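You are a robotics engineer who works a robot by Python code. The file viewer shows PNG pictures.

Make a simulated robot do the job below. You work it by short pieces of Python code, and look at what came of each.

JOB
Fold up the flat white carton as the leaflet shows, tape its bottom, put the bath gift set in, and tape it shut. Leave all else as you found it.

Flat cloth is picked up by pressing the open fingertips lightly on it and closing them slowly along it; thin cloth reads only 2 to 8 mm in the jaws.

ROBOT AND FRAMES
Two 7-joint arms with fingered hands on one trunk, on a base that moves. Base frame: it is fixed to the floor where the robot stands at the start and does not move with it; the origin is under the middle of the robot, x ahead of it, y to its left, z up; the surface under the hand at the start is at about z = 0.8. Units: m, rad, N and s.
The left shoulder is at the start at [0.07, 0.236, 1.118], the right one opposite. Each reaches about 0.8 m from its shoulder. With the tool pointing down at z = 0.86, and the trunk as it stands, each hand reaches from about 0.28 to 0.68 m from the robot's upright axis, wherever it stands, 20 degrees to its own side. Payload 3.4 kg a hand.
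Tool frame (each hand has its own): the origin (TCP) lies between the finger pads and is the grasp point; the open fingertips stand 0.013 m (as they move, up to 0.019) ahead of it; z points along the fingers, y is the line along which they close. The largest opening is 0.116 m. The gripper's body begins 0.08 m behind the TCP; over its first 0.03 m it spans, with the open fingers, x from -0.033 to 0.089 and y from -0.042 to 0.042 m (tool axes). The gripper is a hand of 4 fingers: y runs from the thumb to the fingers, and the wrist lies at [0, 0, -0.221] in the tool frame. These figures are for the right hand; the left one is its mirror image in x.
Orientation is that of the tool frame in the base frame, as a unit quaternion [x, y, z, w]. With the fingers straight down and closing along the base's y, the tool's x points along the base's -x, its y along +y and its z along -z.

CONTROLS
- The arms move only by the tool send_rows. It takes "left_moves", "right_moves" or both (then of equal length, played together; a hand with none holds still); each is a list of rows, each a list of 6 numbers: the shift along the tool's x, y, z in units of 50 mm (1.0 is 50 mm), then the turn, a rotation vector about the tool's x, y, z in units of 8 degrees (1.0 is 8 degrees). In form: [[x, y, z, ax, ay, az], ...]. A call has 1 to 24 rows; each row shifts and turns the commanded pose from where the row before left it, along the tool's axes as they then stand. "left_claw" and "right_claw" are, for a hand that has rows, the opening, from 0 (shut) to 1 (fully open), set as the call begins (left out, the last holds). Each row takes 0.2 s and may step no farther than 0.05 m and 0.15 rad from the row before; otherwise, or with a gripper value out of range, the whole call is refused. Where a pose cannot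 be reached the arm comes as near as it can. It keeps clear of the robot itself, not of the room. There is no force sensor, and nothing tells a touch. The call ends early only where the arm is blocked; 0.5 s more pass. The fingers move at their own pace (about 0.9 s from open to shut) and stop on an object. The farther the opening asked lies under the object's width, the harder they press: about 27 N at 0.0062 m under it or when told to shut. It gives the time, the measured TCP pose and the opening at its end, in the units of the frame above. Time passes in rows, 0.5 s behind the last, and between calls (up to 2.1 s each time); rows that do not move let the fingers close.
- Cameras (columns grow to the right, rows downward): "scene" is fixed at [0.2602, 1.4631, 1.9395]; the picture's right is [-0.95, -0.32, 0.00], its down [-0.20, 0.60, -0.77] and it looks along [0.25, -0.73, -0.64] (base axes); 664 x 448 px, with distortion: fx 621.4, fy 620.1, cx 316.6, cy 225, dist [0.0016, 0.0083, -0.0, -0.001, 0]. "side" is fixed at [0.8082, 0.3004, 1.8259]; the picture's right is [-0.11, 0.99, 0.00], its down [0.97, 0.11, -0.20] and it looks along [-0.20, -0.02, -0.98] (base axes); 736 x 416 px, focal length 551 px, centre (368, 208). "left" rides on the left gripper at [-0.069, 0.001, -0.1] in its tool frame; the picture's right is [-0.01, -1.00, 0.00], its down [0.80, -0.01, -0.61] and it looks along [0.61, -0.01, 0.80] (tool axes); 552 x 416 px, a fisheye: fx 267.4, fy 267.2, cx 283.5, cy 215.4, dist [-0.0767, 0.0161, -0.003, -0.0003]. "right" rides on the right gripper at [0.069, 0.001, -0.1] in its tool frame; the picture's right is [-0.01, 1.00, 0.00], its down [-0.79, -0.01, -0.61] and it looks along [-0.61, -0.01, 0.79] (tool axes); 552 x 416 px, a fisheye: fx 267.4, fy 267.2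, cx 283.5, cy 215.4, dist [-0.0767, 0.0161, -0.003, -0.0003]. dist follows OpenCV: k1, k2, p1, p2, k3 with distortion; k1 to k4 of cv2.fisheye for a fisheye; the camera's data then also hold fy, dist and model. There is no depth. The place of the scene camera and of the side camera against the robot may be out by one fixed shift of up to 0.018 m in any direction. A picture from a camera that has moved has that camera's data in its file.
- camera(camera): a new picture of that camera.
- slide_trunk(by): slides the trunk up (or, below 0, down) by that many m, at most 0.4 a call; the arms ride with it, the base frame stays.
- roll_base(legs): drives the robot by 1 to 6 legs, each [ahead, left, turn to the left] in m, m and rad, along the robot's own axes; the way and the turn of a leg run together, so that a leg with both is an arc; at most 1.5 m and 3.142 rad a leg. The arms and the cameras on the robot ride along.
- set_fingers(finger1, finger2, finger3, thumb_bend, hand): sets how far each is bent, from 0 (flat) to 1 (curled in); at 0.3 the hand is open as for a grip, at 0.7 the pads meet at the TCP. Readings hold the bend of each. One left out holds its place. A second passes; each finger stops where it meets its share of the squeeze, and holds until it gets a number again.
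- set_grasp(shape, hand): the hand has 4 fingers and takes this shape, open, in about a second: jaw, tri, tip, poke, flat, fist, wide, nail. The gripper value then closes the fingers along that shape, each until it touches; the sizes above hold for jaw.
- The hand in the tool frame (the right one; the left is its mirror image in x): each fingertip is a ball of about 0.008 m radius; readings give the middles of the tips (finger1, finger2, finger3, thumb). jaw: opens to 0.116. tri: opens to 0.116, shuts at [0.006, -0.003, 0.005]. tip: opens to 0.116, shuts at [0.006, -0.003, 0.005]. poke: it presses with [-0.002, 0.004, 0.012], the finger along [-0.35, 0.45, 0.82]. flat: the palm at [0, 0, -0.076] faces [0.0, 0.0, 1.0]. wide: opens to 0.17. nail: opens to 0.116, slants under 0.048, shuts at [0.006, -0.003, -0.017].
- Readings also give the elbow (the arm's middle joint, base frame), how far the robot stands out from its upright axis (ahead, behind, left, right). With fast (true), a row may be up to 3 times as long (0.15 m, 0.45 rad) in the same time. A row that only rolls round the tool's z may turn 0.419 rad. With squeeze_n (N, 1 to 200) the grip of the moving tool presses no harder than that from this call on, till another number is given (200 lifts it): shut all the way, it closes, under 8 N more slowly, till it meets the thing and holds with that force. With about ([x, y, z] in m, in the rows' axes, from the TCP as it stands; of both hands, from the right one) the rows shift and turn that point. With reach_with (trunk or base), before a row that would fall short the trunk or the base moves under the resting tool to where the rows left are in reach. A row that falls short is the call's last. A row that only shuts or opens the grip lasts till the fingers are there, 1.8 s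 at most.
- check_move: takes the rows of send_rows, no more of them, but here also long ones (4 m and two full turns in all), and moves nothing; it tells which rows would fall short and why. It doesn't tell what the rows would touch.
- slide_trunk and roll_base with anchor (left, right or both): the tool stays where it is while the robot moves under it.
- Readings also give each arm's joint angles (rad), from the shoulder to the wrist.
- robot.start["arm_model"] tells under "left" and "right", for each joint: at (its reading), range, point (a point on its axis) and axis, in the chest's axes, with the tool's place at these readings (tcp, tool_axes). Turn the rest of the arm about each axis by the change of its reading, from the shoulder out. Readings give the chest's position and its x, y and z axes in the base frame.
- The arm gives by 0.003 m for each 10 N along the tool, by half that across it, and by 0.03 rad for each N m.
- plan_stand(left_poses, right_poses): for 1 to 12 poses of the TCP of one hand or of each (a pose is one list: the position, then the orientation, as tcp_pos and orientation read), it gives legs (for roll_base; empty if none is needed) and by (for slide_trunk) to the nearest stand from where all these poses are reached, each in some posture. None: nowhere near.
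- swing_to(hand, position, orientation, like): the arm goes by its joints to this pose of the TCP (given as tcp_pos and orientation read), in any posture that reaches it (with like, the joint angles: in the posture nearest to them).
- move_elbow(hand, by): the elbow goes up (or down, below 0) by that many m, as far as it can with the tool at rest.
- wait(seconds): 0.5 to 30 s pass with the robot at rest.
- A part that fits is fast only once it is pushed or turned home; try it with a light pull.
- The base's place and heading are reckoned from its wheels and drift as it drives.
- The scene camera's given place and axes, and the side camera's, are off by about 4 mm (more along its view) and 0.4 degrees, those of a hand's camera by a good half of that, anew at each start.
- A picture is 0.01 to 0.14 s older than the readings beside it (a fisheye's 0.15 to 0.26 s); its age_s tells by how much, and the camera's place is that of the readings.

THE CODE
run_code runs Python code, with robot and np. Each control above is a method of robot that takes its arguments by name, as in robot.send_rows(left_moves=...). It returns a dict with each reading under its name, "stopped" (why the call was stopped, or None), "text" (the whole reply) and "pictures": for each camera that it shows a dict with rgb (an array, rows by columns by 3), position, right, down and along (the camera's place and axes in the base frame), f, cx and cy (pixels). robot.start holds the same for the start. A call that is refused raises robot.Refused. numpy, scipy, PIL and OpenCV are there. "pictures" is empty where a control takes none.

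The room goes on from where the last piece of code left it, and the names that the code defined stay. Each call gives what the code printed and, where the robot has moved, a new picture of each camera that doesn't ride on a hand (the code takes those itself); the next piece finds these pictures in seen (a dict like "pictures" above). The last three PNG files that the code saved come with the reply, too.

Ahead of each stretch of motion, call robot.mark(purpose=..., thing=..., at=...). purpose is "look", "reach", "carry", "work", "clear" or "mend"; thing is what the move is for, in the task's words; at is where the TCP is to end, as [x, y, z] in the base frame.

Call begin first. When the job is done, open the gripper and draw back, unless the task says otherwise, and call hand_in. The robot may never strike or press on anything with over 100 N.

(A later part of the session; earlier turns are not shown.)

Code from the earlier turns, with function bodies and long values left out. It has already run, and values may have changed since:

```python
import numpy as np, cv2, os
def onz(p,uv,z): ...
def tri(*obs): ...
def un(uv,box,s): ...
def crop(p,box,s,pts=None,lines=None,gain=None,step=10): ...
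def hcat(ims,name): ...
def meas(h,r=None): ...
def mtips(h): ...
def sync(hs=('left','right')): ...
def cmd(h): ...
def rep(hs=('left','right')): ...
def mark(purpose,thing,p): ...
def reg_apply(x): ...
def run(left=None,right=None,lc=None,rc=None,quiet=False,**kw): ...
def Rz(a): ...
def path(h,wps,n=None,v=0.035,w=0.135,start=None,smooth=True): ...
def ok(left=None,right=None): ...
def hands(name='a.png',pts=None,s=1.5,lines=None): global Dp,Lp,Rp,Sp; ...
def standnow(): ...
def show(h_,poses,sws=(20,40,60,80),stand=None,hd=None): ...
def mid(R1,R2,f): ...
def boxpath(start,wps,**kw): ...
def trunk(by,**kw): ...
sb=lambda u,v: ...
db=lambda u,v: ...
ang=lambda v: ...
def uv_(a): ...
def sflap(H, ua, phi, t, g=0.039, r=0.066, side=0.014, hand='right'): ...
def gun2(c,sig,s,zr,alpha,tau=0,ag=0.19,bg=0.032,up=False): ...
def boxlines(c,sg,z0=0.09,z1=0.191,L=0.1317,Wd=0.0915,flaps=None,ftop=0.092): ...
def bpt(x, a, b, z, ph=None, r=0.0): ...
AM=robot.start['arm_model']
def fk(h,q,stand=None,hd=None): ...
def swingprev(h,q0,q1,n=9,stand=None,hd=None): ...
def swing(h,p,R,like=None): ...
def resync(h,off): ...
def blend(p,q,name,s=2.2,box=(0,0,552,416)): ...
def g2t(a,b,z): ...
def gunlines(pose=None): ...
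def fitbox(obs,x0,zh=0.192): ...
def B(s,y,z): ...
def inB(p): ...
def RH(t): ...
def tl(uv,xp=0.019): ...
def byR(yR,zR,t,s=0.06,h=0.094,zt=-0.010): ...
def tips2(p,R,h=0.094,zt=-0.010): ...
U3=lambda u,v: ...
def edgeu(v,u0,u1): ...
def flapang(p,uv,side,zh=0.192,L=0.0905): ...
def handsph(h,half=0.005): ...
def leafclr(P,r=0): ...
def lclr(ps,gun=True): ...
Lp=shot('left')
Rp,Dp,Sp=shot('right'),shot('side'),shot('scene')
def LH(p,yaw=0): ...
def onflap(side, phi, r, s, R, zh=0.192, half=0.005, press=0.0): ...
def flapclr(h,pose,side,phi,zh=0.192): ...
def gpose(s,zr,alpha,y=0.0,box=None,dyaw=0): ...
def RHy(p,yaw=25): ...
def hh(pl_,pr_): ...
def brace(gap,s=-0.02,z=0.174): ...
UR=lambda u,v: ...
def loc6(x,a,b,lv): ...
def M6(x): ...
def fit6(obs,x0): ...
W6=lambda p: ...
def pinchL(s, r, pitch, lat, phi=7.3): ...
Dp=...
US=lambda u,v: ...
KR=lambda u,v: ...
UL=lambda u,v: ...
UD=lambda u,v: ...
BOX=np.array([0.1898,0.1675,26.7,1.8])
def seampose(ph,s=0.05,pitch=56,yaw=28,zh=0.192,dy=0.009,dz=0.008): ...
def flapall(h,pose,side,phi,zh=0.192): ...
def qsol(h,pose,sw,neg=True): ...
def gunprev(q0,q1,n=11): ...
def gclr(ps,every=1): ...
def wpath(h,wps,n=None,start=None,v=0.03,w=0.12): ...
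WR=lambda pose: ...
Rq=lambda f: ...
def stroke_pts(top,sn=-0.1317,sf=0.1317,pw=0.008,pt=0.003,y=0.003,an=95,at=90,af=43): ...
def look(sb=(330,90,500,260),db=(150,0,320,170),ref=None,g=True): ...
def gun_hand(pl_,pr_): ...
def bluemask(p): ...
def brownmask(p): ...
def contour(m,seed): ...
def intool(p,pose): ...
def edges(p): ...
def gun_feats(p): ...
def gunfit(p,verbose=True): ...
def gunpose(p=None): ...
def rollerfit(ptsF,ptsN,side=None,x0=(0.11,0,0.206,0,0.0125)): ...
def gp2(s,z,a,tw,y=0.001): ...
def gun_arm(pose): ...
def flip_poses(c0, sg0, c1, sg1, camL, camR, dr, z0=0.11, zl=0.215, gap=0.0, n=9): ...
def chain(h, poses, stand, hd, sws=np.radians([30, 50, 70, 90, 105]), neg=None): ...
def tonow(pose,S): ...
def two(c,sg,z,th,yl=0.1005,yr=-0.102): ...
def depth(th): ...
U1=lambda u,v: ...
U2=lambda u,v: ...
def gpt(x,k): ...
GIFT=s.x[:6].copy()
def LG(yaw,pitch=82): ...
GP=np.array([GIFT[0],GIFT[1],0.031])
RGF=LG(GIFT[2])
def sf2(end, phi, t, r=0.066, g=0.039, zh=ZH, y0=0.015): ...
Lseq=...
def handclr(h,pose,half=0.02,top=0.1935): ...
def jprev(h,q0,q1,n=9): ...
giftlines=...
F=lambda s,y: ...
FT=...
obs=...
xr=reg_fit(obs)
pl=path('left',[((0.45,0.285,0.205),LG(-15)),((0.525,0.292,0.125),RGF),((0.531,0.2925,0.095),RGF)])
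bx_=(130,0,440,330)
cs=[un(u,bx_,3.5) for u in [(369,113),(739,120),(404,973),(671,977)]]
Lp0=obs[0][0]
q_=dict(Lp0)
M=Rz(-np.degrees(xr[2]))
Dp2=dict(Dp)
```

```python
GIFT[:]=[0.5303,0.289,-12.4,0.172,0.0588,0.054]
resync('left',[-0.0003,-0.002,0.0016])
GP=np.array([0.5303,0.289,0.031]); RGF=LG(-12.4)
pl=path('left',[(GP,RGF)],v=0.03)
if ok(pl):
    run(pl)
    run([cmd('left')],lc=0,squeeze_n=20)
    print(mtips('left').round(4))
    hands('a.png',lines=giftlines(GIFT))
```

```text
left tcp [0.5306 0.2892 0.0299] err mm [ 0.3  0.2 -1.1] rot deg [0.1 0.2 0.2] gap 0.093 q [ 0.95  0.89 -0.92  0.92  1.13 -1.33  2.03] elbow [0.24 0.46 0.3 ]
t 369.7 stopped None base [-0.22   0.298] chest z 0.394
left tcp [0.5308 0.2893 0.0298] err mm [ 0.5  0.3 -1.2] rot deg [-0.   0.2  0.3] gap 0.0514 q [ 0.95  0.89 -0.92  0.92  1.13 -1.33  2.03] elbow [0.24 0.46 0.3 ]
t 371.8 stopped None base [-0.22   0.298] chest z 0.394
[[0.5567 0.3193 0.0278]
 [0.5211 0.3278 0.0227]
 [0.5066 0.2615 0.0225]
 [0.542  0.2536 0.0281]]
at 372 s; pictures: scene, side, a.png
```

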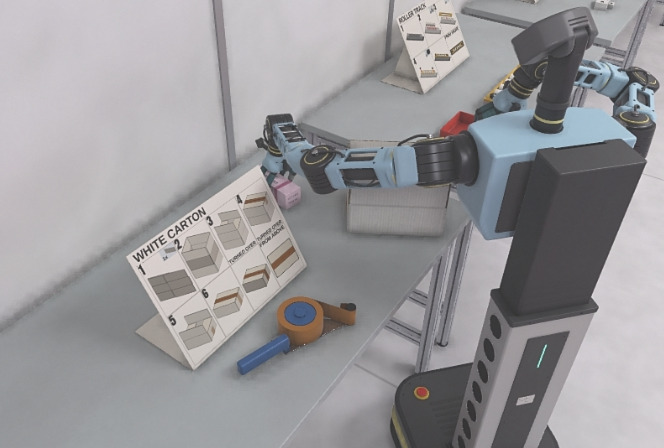

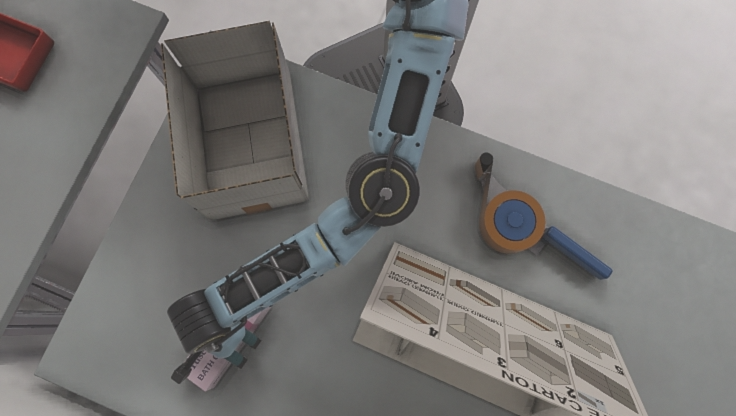

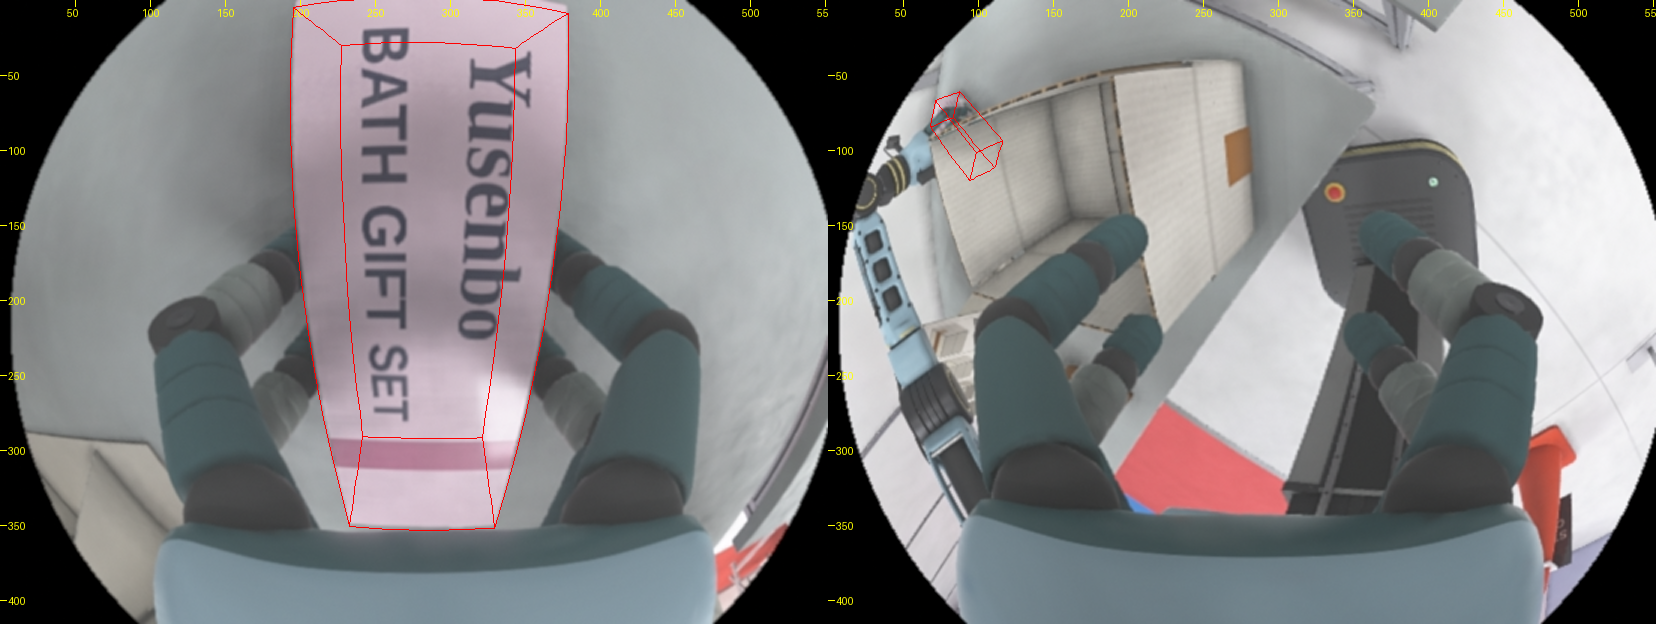

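```python
Lg_gift=Lp
p,R=meas('left'); GIFTL=[(R.T@(a-p),R.T@(b-p)) for a,b in giftlines(GIFT)]
GIFTP=np.concatenate([np.linspace(a,b,9) for a,b in GIFTL])
def giftnow(pose=None):
    p,R=pose or meas('left'); return [(p+R@a,p+R@b) for a,b in GIFTL]
cw=BOX[2]-90
print(AM['left']['range'])
for yw in (cw+45,cw+30,cw,cw-45):
    print(yw); show('left',[(B(0,0,z_),LG(yw)) for z_ in (0.24,0.2,0.14,0.04)],sws=(40,60,80,100))
```

```text
[[-1.15192, 2.96706], [-0.40143, 2.56563], [-2.56563, 2.56563], [0.03491, 2.51327], [-2.86234, 2.86234], [-2.00713, 2.00713], [-3.00197, 3.00197]]
-13.200000000000003
[0.19  0.177 0.24 ] 80:(2.2|1.5 -1.9 -3.0) 80:(2.2|-1.6 1.9 0.2) 100:(2.2|1.7 -1.6 -3.0) 100:(2.2|-1.4 1.6 0.2) 100:(2.2|1.7 -1.6 -3.0) 100:(2.2|-1.4 1.6 0.2)
[0.19  0.177 0.2  ] 80:(2.3|1.4 -1.8 -3.0) 80:(2.3|-1.7 1.8 0.2) 100:(2.3|1.6 -1.5 -2.9) 100:(2.3|-1.5 1.5 0.2)
[0.19  0.177 0.14 ] 60:(2.3|-2.1 2.0 0.0) 80:(2.3|1.2 -1.7 -3.0) 80:(2.3|-1.9 1.7 0.2) 100:(2.3|1.4 -1.4 -2.9) 100:(2.3|-1.7 1.4 0.2)
[0.19  0.177 0.04 ] 40:(2.2|0.5 -1.9 2.9) 40:(2.2|-2.6 1.9 -0.3) 60:(2.2|-2.4 1.7 -0.0) 80:(2.2|1.0 -1.5 -3.0) 80:(2.2|-2.2 1.5 0.2) 100:(2.2|1.1 -1.2 -2.8) 100:(2.2|-2.0 1.2 0.3)
-28.200000000000003
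[0.19  0.177 0.24 ] 80:(2.3|-1.6 1.8 -0.1) 100:(2.3|-1.4 1.5 -0.1) 100:(2.3|-1.4 1.5 -0.1)
[0.19  0.177 0.2  ] 80:(2.3|-1.7 1.8 -0.1) 100:(2.3|-1.5 1.5 -0.1)
[0.19  0.177 0.14 ] 60:(2.3|1.0 -1.9 2.9) 60:(2.3|-2.1 1.9 -0.2) 80:(2.3|-1.9 1.6 -0.1) 100:(2.3|-1.7 1.4 -0.0)
[0.19  0.177 0.04 ] 40:(2.2|0.5 -1.9 2.6) 40:(2.2|-2.6 1.9 -0.5) 60:(2.2|0.8 -1.7 2.8) 60:(2.2|-2.4 1.7 -0.3) 80:(2.2|-2.2 1.5 -0.1) 100:(2.2|-2.0 1.2 0.0)
-58.2
[0.19  0.177 0.24 ] 80:(2.3|1.6 -1.7 2.5) 80:(2.3|-1.6 1.7 -0.6) 100:(2.3|1.7 -1.4 2.5) 100:(2.3|-1.4 1.4 -0.7) 100:(2.3|1.7 -1.4 2.5) 100:(2.3|-1.4 1.4 -0.7)
[0.19  0.177 0.2  ] 60:(2.3|1.3 -2.0 2.4) 60:(2.3|-1.9 2.0 -0.7) 80:(2.3|1.4 -1.7 2.5) 80:(2.3|-1.7 1.7 -0.7) 100:(2.3|1.6 -1.4 2.5) 100:(2.3|-1.5 1.4 -0.6)
[0.19  0.177 0.14 ] 60:(2.3|1.1 -1.9 2.4) 60:(2.3|-2.1 1.9 -0.8) 80:(2.3|1.3 -1.6 2.5) 80:(2.3|-1.9 1.6 -0.7) 100:(2.3|1.4 -1.3 2.5) 100:(2.3|-1.7 1.3 -0.6)
[0.19  0.177 0.04 ] 40:(2.2|0.6 -1.8 2.0) 40:(2.2|-2.5 1.8 -1.1) 60:(2.2|0.8 -1.6 2.3) 60:(2.2|-2.3 1.6 -0.9) 80:(2.2|1.0 -1.4 2.4) 80:(2.2|-2.1 1.4 -0.7) 100:(2.2|1.1 -1.1 2.6) 100:(2.2|-2.0 1.1 -0.6)
-103.2
[0.19  0.177 0.24 ] 60:(2.2|1.5 -2.0 1.6) 60:(2.2|-1.7 2.0 -1.5) 80:(2.2|1.7 -1.7 1.6) 80:(2.2|-1.5 1.7 -1.5) 100:(2.2|1.8 -1.4 1.6) 100:(2.2|-1.3 1.4 -1.6) 100:(2.2|1.8 -1.4 1.6) 100:(2.2|-1.3 1.4 -1.6)
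[0.19  0.177 0.2  ] 60:(2.3|1.4 -1.9 1.6) 60:(2.3|-1.8 1.9 -1.6) 80:(2.3|1.5 -1.6 1.6) 80:(2.3|-1.6 1.6 -1.5) 100:(2.3|1.7 -1.3 1.6) 100:(2.3|-1.4 1.3 -1.5) 100:(2.3|1.7 -1.3 1.6) 100:(2.3|-1.4 1.3 -1.5)
[0.19  0.177 0.14 ] 60:(2.2|1.2 -1.8 1.5) 60:(2.2|-2.0 1.8 -1.6) 80:(2.2|1.4 -1.5 1.6) 80:(2.2|-1.8 1.5 -1.5) 100:(2.2|1.6 -1.2 1.6) 100:(2.2|-1.6 1.2 -1.5)
[0.19  0.177 0.04 ] 40:(2.1|0.7 -1.8 1.2) 40:(2.1|-2.4 1.8 -1.9) 60:(2.1|0.9 -1.6 1.4) 60:(2.1|-2.2 1.6 -1.7) 80:(2.1|1.1 -1.3 1.6) 80:(2.1|-2.0 1.3 -1.6) 100:(2.1|1.3 -1.1 1.7) 100:(2.1|-1.9 1.1 -1.5)
at 372 s; pictures: none, as the robot has not moved
```

```python
pl=path('left',[((0.525,0.288,0.085),RGF),((0.495,0.282,0.165),LG(-19)),((0.42,0.258,0.24),LG(-40)),((0.30,0.215,0.252),LG(-70)),(B(0,0,0.238),LG(cw-45))],v=0.033,w=0.125)
def giftclr(pose):
    g=inB(pose[0]+GIFTP@pose[1].T); return round(np.linalg.norm(np.maximum(np.abs(g-[0,0,0.097])-[0.135,0.094,0.0975],0),axis=1).min(),3)
print(len(pl),[giftclr(p_) for p_ in pl]); print(min(hh(p_,cmd('right')) for p_ in pl), lclr(pl[::3],gun=False)[0])
if ok(pl):
    mark('carry','bath gift set',B(0,0,0.036))
    run(pl)
    hands('a.png',lines=giftnow()+boxlines(BOX[:2],BOX[2],0,0.1935,Wd=0.091))
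    blend(Lp,Lg_gift,'c.png',s=1.6)
```

```text
19 [np.float64(0.131), np.float64(0.129), np.float64(0.125), np.float64(0.119), np.float64(0.108), np.float64(0.097), np.float64(0.082), np.float64(0.064), np.float64(0.048), np.float64(0.034), np.float64(0.025), np.float64(0.027), np.float64(0.027), np.float64(0.027), np.float64(0.025), np.float64(0.022), np.float64(0.018), np.float64(0.015), np.float64(0.013)]
0.1374 [0.142 0.144 0.156 0.186 0.237 0.292 0.323]
left tcp [0.1915 0.1782 0.2374] err mm [ 1.7  0.8 -0.6] rot deg [ 0.   0.1 -0.1] gap 0.0508 q [ 1.16  1.03 -0.89  2.24  1.59 -1.81  1.65] elbow [0.25 0.49 0.34]
t 376.3 stopped None base [-0.22   0.298] chest z 0.391
at 376 s; pictures: scene, side, a.png, c.png
```

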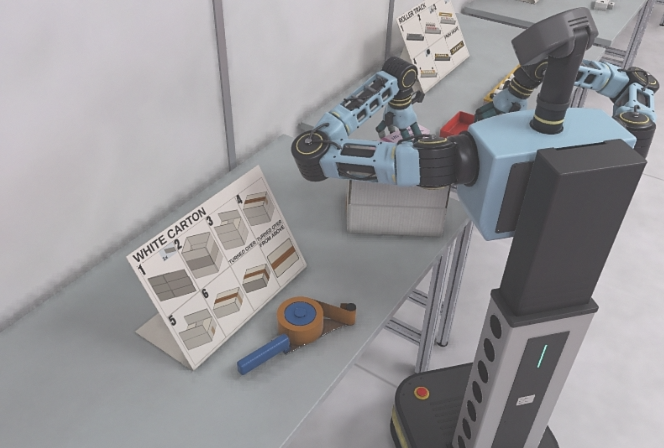

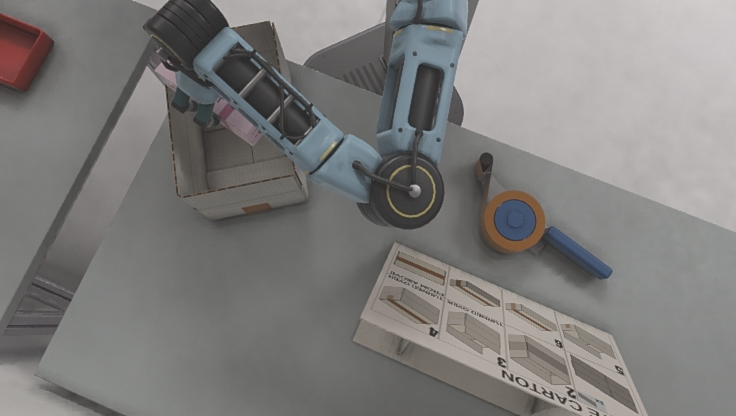

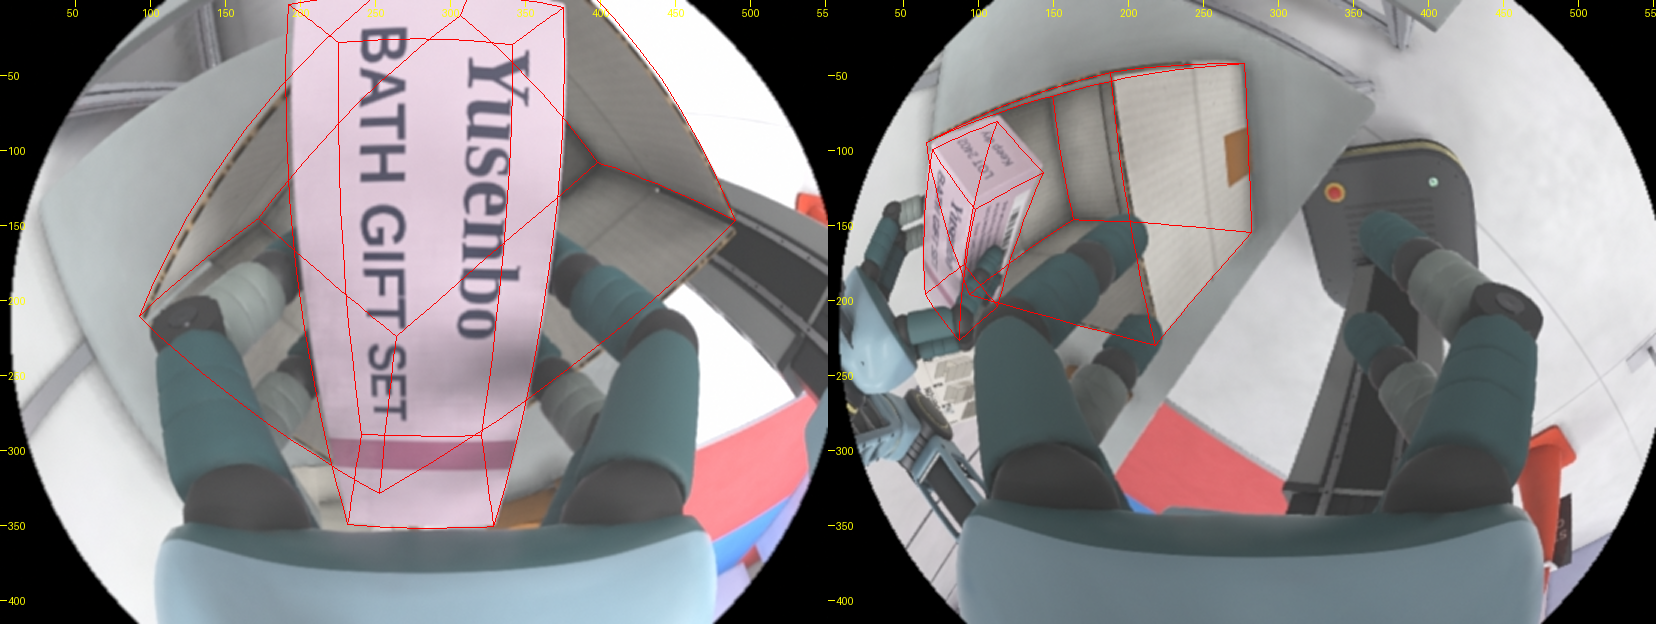

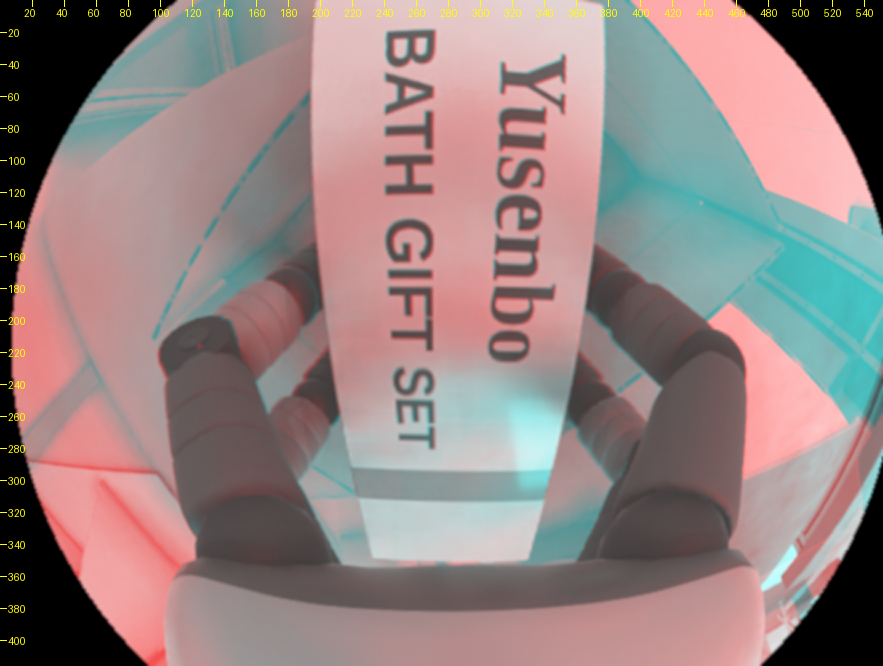

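```python
ls=boxlines(BOX[:2],BOX[2],0,0.1935,Wd=0.091)
hcat([crop(Lp,(70,40,220,260),5,lines=ls,gain=True),crop(Lp,(350,0,510,280),4,lines=ls,gain=True)],'a.png')
crop(Rp,(50,30,230,250),5,lines=giftnow(),gain=True).save('b.png')
```

```text
at 376 s; pictures: a.png, b.png
```

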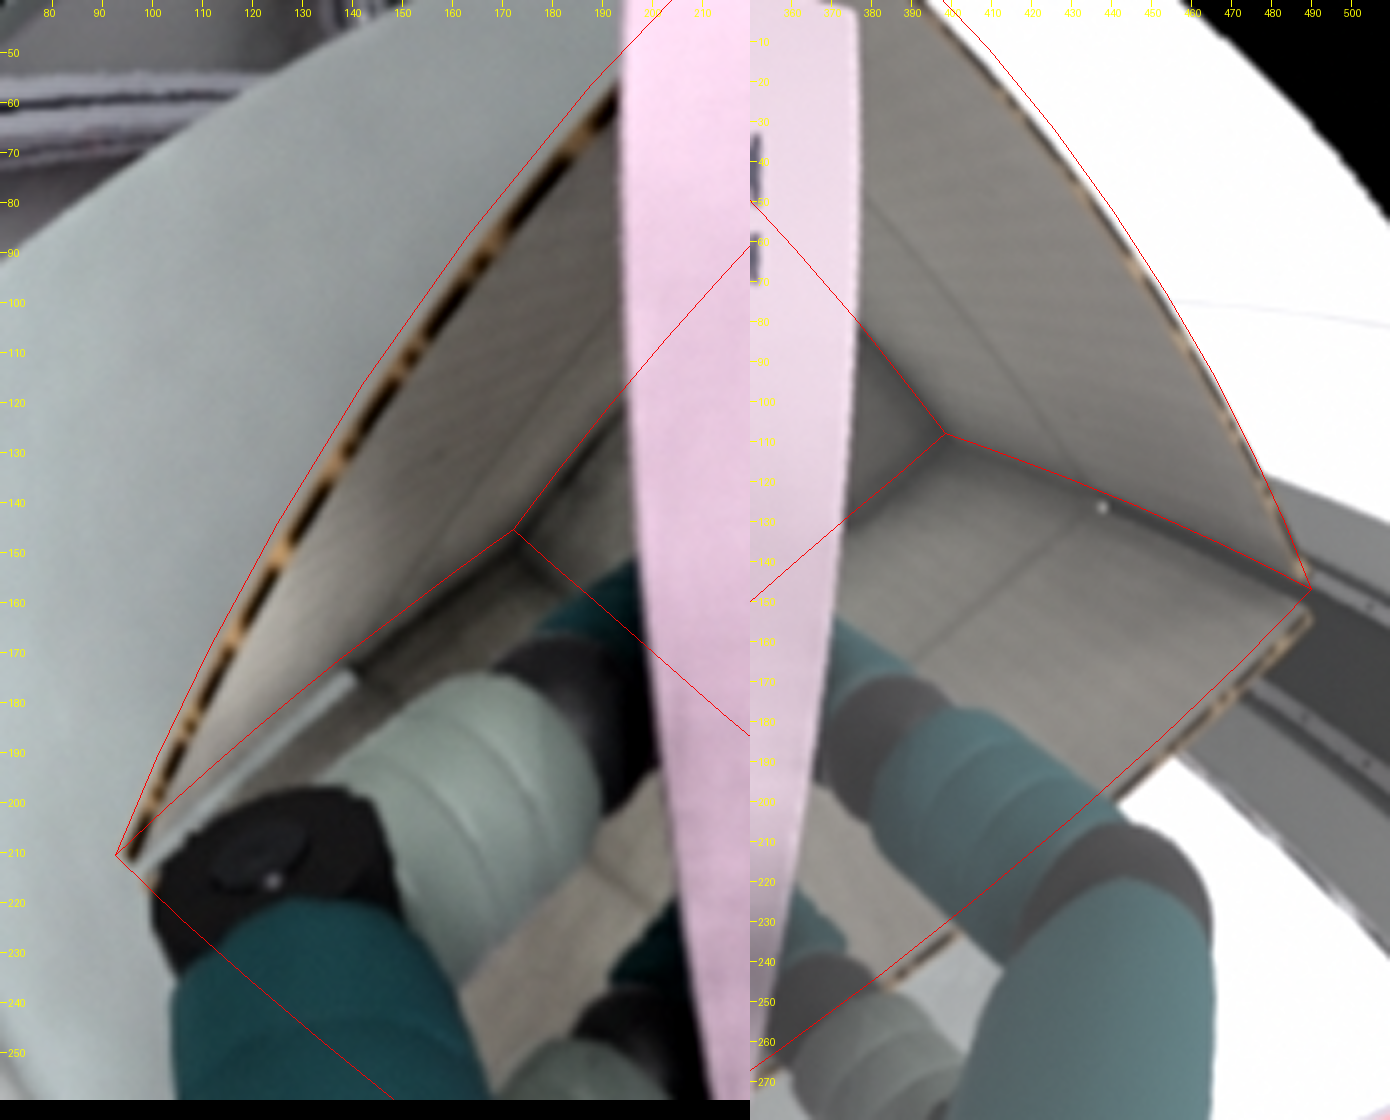

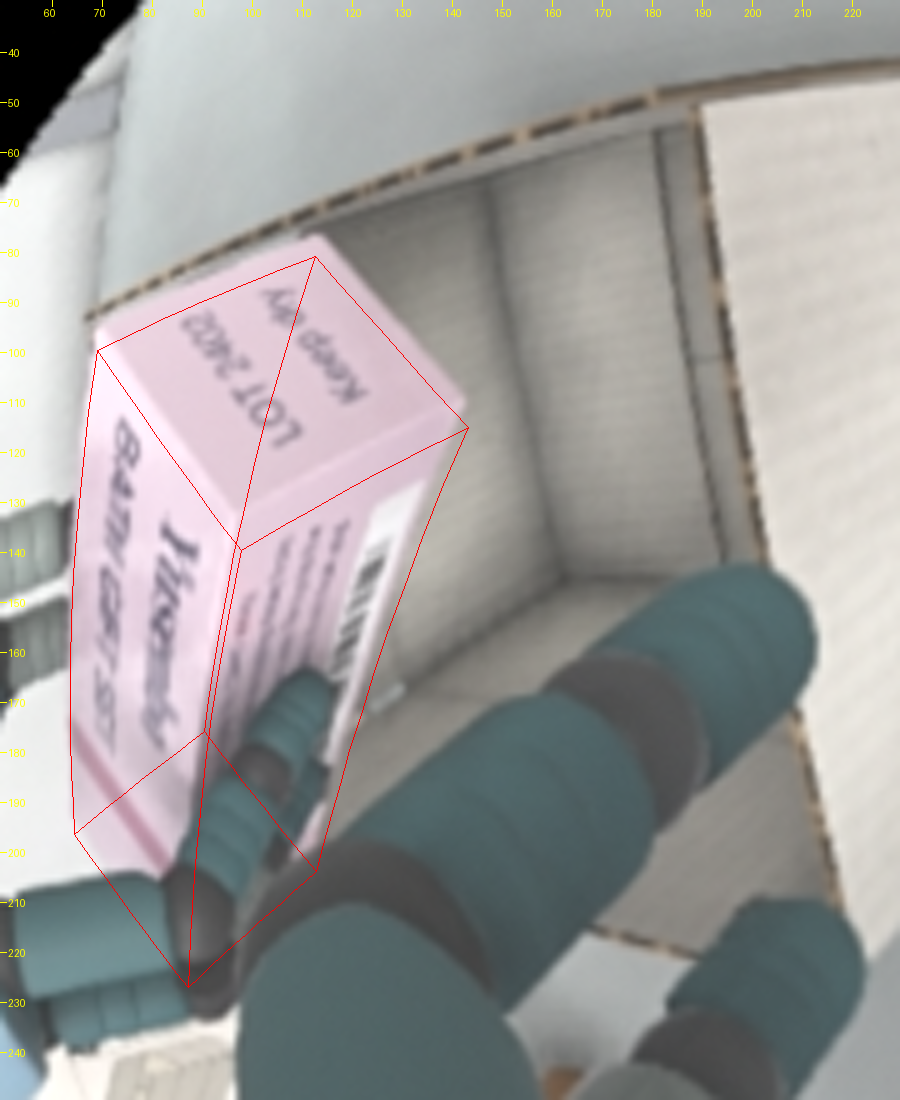

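```python
b1=(70,40,220,260); b2=(350,0,510,280)
for u in [(133,857),(235,637),(335,465),(490,248),(600,120)]: print('right long',inB(onz(Lp,un(u,b1,5),0.1935)).round(4))
for u in [(1305,615),(1215,712),(1130,788),(945,940),(895,980)]: print('left long',inB(onz(Lp,un((u[0]-750,u[1]),b2,4),0.1935)).round(4))
for u in [(1305,578),(1230,425),(1135,265),(1000,90)]: print('near short',inB(onz(Lp,un((u[0]-750,u[1]),b2,4),0.1935)).round(4))
b3=(50,30,230,250)
for u in [(88,318),(300,220),(520,136),(655,97)]: print('R: right long',inB(onz(Rp,un(u,b3,5),0.1935)).round(4))
for u in [(590,928),(690,952)]: print('R: left long',inB(onz(Rp,un(u,b3,5),0.1935)).round(4))
p,R=meas('left'); G=np.array([a for a,b in giftnow()]); print(inB(G).round(4))
for u,z_ in [((320,233),G[:,2].min()),((466,402),G[:,2].min()),((96,330),G[:,2].max()),((238,520),G[:,2].max())]: print('gift',inB(onz(Rp,un(u,b3,5),z_)).round(4))
```

```text
right long [ 0.1287 -0.0876  0.1935]
right long [ 0.0791 -0.088   0.1935]
right long [ 0.0472 -0.0879  0.1935]
right long [ 0.0112 -0.0874  0.1935]
right long [-0.0094 -0.0868  0.1935]
left long [-0.1275  0.0943  0.1935]
left long [-0.0971  0.0956  0.1935]
left long [-0.0729  0.095   0.1935]
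left long [-0.0262  0.0941  0.1935]
left long [-0.014   0.0943  0.1935]
near short [-0.1312  0.0877  0.1935]
near short [-0.1296  0.0512  0.1935]
near short [-0.1289  0.0175  0.1935]
near short [-0.1277 -0.0184  0.1935]
R: right long [ 0.1228 -0.0921  0.1935]
R: right long [-0.0126 -0.091   0.1935]
R: right long [-0.09   -0.0919  0.1935]
R: right long [-0.1234 -0.0921  0.1935]
R: left long [-0.0586  0.0883  0.1935]
R: left long [-0.0909  0.0877  0.1935]
[[ 0.0425  0.0817  0.2614]
 [ 0.0424  0.0816  0.2074]
 [ 0.0424  0.0816  0.2074]
 [-0.0799 -0.0391  0.2619]
 [-0.08   -0.0392  0.2079]
 [-0.08   -0.0392  0.2079]
 [-0.0385 -0.081   0.2618]
 [-0.0386 -0.0811  0.2078]
 [-0.0386 -0.0811  0.2078]
 [ 0.0838  0.0399  0.2613]
 [ 0.0837  0.0398  0.2073]
 [ 0.0837  0.0398  0.2073]]
gift [-0.0408 -0.0857  0.2073]
gift [-0.0802 -0.0442  0.2073]
gift [-0.0394 -0.0848  0.2619]
gift [-0.0815 -0.0444  0.2619]
at 376 s; pictures: none, as the robot has not moved
```

```python
pl=path('left',[(B(0,0.003,0.207),LG(cw-44)),(B(0,0.003,0.19),LG(cw-25)),(B(0,0.003,0.168),LG(cw-3)),(B(0,0.003,0.15),LG(cw)),(B(0,0.003,0.10),LG(cw))],v=0.02,w=0.10)
print(len(pl))
for p,R in pl:
    g=inB(p+GIFTP@R.T); print(round(p[2],3),g[:,1].min().round(4),g[:,1].max().round(4),g[:,2].min().round(3))
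if ok(pl):
    run(pl)
    hands('a.png',lines=giftnow()+boxlines(BOX[:2],BOX[2],0,0.1935,Wd=0.091))
    blend(Lp,Lg_gift,'c.png',s=1.6)
```

```text
15
0.233 -0.0805 0.0826 0.203
0.22 -0.0793 0.0843 0.19
0.206 -0.0793 0.0864 0.175
0.199 -0.0825 0.0896 0.169
0.195 -0.0849 0.092 0.165
0.191 -0.0866 0.0936 0.161
0.187 -0.0874 0.0944 0.157
0.182 -0.0873 0.0943 0.152
0.178 -0.0865 0.0934 0.147
0.17 -0.0848 0.0917 0.14
0.154 -0.0831 0.09 0.124
0.135 -0.0828 0.0896 0.105
0.115 -0.0828 0.0896 0.085
0.104 -0.0828 0.0896 0.074
0.1 -0.0828 0.0896 0.07
left tcp [0.1877 0.18   0.0984] err mm [-0.5  0.1 -1.6] rot deg [-0.  -0.1 -0.1] gap 0.0508 q [ 0.87  1.06 -1.11  2.29  1.11 -1.57  2.43] elbow [0.23 0.51 0.31]
t 380.0 stopped None base [-0.22   0.298] chest z 0.394
at 380 s; pictures: scene, side, a.png, c.png
```

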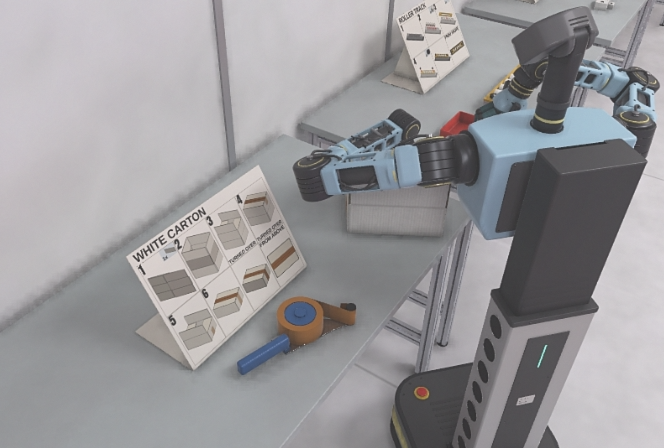

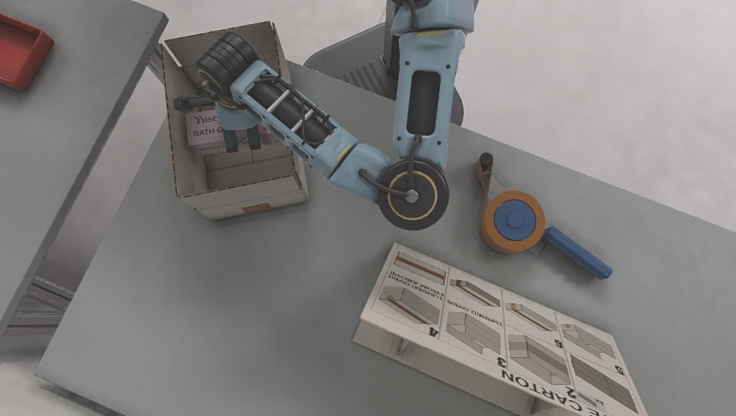

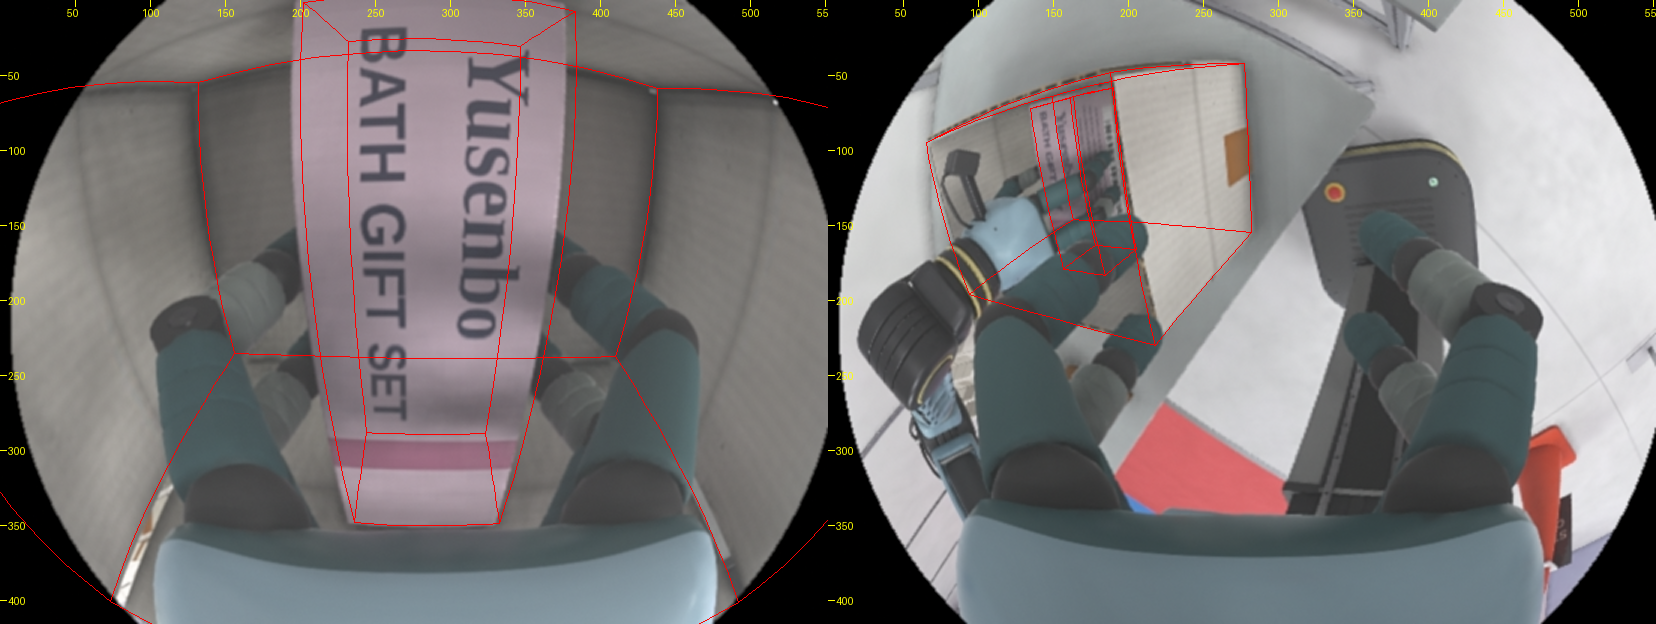

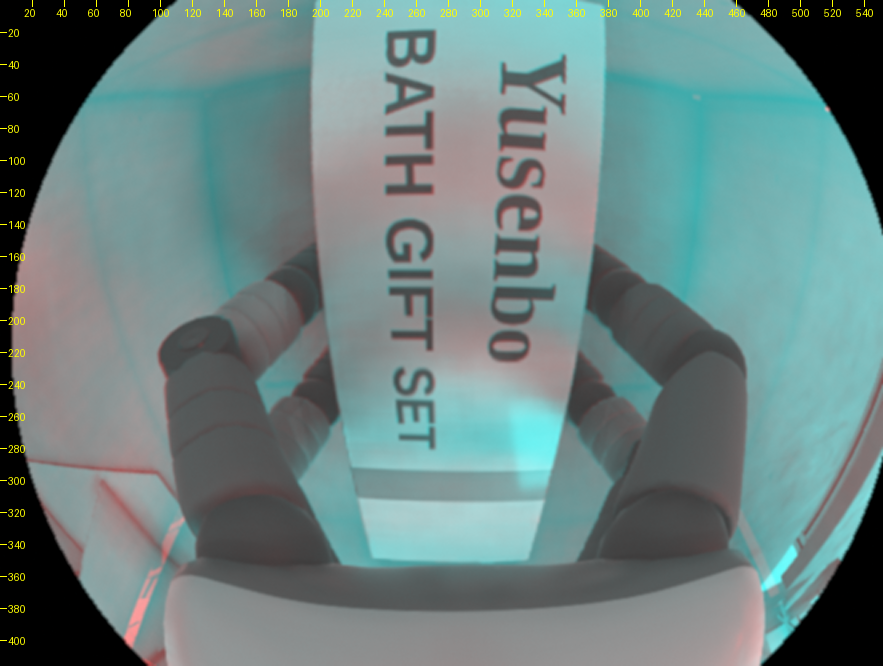

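```python
pl=path('left',[(B(0,0.003,0.036),LG(cw))],v=0.022)
if ok(pl):
    run(pl)
    hands('a.png',lines=giftnow()+boxlines(BOX[:2],BOX[2],0,0.1935,Wd=0.091))
    blend(Lp,Lg_gift,'c.png',s=1.6)
```

```text
left tcp [0.1889 0.1808 0.0348] err mm [ 0.7  0.8 -1.2] rot deg [-0.1 -0.1  0.1] gap 0.0508 q [ 0.75  1.03 -1.19  2.2   0.95 -1.44  2.41] elbow [0.23 0.51 0.28]
t 381.7 stopped None base [-0.22   0.298] chest z 0.394
at 382 s; pictures: scene, side, a.png, c.png
```

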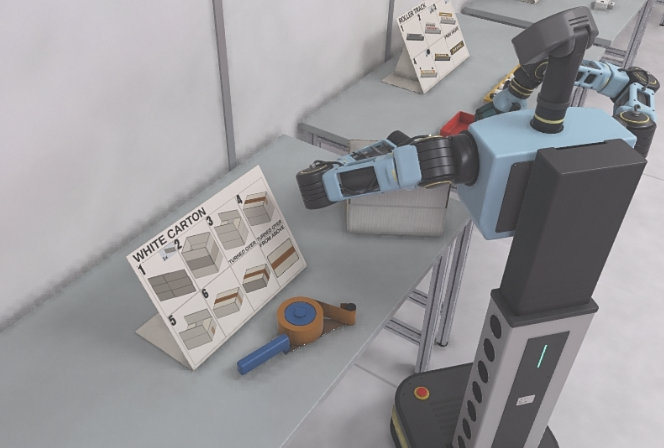

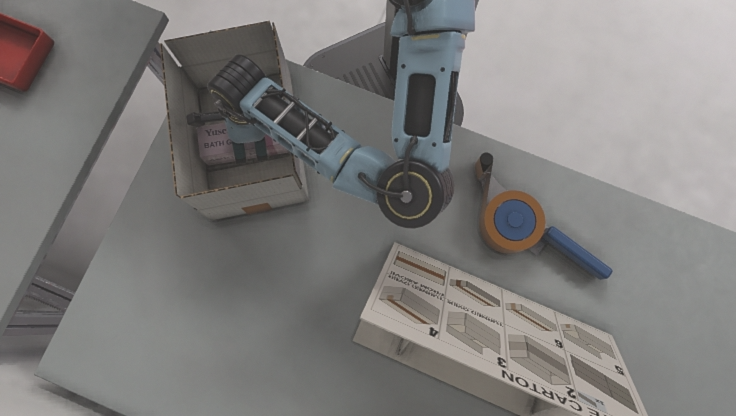

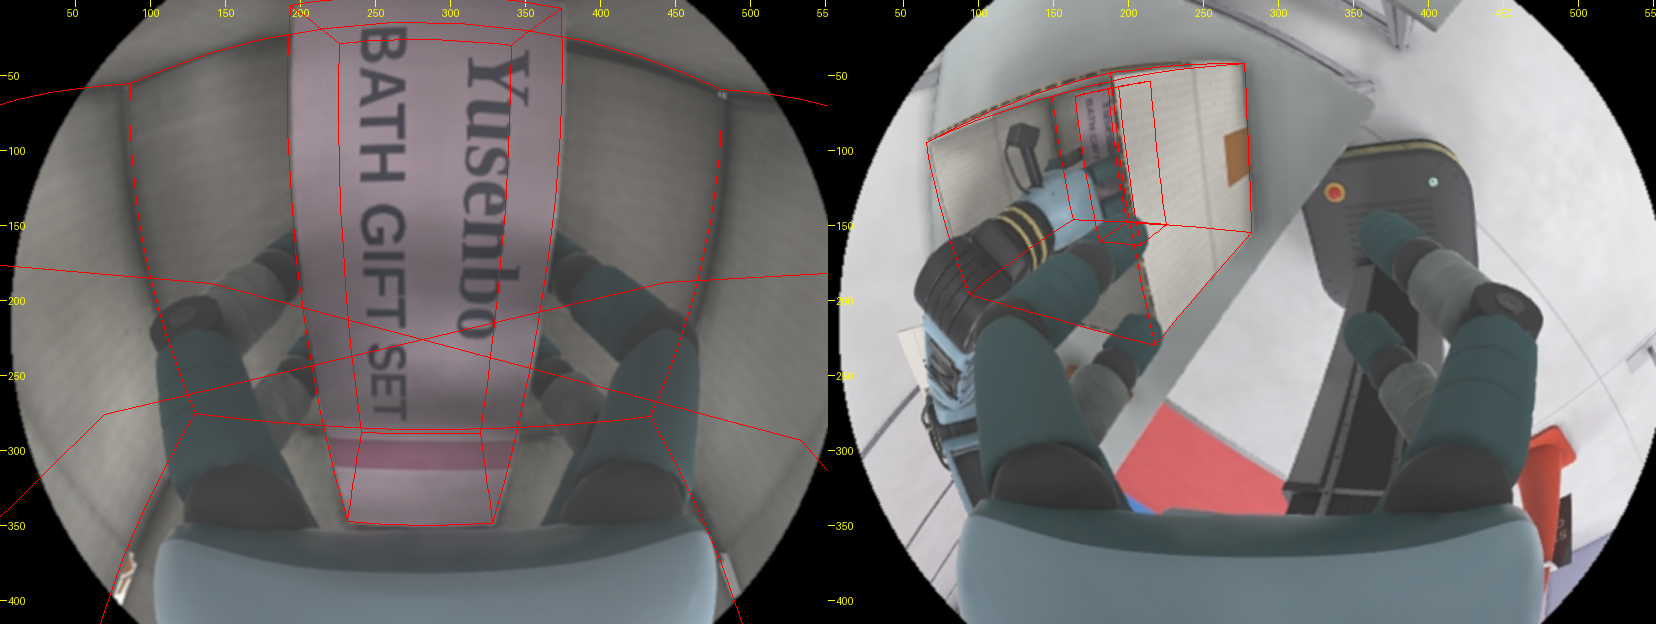

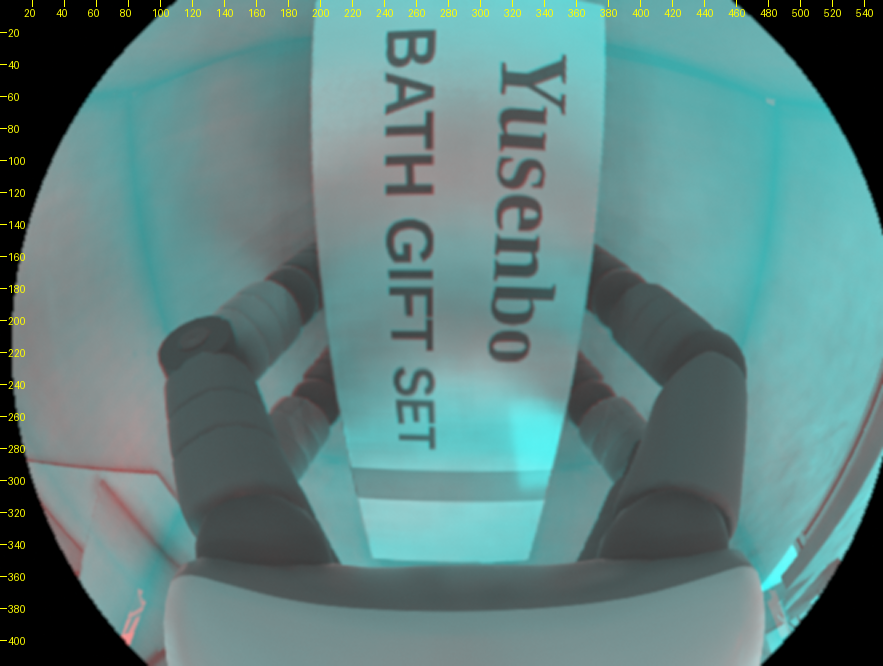

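```python
import linecache
keys=[k for k in linecache.cache if str(k).startswith('code') or 'code' in str(k)[:8]]
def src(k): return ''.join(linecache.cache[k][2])
print(len(keys),keys[-3:])
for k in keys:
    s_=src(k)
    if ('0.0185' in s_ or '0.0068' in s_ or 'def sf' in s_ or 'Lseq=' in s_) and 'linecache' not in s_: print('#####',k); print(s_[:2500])
```

```text
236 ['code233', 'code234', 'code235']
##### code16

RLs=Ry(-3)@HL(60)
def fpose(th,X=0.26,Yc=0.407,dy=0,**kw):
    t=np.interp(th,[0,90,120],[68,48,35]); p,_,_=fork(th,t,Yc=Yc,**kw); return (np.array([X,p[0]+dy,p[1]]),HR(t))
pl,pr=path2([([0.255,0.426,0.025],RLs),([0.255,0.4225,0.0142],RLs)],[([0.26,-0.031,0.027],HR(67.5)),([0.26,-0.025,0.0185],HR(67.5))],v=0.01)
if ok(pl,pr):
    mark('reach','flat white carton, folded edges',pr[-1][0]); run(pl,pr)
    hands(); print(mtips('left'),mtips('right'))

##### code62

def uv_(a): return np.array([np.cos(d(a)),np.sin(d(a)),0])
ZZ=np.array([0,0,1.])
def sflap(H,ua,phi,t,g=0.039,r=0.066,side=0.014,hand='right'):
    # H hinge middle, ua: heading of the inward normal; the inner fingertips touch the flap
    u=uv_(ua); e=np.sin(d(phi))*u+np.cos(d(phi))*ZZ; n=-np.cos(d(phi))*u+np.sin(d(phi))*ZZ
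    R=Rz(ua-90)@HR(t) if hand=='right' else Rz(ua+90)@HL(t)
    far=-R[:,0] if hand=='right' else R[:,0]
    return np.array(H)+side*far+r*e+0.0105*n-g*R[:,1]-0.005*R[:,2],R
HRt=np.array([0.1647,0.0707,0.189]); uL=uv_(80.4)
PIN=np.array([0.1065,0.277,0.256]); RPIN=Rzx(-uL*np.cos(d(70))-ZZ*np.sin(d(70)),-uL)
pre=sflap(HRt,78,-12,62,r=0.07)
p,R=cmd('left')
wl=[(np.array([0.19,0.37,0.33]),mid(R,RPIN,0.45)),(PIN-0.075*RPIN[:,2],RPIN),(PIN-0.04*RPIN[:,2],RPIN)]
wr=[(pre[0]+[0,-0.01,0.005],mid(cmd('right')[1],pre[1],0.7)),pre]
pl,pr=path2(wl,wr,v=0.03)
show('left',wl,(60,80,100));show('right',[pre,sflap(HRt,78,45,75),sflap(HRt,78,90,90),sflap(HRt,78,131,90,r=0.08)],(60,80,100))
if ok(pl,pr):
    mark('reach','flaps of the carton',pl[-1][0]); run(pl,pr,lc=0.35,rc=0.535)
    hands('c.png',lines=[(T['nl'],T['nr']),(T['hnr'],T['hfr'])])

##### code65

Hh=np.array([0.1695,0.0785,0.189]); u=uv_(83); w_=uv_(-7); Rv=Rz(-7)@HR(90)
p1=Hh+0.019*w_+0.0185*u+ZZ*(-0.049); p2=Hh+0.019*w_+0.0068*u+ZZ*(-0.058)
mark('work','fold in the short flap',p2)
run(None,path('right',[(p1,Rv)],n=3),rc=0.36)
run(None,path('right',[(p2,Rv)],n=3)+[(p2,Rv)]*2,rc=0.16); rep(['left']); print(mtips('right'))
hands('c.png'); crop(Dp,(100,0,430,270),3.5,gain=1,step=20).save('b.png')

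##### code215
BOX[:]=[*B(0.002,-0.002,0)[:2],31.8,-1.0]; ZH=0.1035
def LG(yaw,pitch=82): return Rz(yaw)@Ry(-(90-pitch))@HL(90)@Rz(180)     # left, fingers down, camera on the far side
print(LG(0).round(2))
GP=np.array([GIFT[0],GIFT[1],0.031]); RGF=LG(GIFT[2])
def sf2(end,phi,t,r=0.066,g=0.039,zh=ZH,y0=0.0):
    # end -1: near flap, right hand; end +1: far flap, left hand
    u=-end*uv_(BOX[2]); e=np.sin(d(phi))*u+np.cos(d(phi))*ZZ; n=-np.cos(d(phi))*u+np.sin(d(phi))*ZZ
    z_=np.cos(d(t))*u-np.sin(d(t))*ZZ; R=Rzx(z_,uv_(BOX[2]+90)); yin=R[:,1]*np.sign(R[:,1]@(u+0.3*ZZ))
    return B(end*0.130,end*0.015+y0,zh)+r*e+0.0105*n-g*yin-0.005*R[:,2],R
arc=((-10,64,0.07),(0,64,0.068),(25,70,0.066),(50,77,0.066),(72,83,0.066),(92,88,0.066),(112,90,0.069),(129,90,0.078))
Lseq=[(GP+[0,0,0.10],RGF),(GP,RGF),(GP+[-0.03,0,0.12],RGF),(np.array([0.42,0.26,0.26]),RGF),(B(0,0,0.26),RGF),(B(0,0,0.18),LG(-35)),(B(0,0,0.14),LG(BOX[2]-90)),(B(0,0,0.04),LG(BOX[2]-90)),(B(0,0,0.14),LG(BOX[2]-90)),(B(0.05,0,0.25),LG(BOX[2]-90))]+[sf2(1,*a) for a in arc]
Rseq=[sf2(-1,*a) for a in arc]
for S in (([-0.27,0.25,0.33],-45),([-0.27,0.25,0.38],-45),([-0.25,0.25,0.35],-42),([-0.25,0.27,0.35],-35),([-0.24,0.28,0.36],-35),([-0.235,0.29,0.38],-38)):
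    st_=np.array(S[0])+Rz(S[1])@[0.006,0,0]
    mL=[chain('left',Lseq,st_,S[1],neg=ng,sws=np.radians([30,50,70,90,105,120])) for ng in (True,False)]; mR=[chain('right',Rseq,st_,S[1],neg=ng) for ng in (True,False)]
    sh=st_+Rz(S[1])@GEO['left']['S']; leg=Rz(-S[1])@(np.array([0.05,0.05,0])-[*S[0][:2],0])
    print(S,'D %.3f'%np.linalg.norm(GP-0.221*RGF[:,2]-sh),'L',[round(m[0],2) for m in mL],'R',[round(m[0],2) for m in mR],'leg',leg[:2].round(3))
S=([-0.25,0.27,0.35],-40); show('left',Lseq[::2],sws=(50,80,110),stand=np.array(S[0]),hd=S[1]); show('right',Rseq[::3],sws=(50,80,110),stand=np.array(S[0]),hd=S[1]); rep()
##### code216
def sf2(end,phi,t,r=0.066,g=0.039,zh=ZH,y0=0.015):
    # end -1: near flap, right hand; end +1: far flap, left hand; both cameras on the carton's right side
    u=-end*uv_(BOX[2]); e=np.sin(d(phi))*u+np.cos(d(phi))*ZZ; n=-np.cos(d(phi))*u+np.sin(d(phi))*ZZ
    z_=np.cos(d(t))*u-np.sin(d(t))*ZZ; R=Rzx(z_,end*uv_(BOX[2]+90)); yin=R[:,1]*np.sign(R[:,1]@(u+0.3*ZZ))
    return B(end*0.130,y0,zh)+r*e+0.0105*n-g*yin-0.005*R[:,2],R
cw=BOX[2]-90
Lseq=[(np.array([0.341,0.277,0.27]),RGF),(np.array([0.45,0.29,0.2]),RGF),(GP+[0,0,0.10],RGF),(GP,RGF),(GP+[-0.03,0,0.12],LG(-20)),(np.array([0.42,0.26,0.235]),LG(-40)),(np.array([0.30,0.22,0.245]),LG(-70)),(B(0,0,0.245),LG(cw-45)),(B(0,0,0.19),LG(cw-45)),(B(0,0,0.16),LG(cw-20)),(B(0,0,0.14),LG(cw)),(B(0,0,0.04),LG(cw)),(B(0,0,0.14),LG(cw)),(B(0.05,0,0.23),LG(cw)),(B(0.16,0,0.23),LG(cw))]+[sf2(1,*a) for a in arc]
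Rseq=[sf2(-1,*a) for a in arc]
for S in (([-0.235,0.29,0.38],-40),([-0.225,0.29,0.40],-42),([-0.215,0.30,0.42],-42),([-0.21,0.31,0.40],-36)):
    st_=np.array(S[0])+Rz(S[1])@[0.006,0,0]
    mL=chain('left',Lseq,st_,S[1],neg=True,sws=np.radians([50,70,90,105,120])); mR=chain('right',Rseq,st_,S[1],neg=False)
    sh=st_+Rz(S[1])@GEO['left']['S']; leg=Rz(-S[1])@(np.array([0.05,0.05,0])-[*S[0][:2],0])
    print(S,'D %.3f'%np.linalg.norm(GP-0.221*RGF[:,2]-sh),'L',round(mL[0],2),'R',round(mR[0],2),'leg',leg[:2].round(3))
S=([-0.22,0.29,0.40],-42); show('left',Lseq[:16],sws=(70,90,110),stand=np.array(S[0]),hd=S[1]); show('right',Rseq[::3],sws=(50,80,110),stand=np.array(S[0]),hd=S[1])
at 382 s; pictures: none, as the robot has not moved
```

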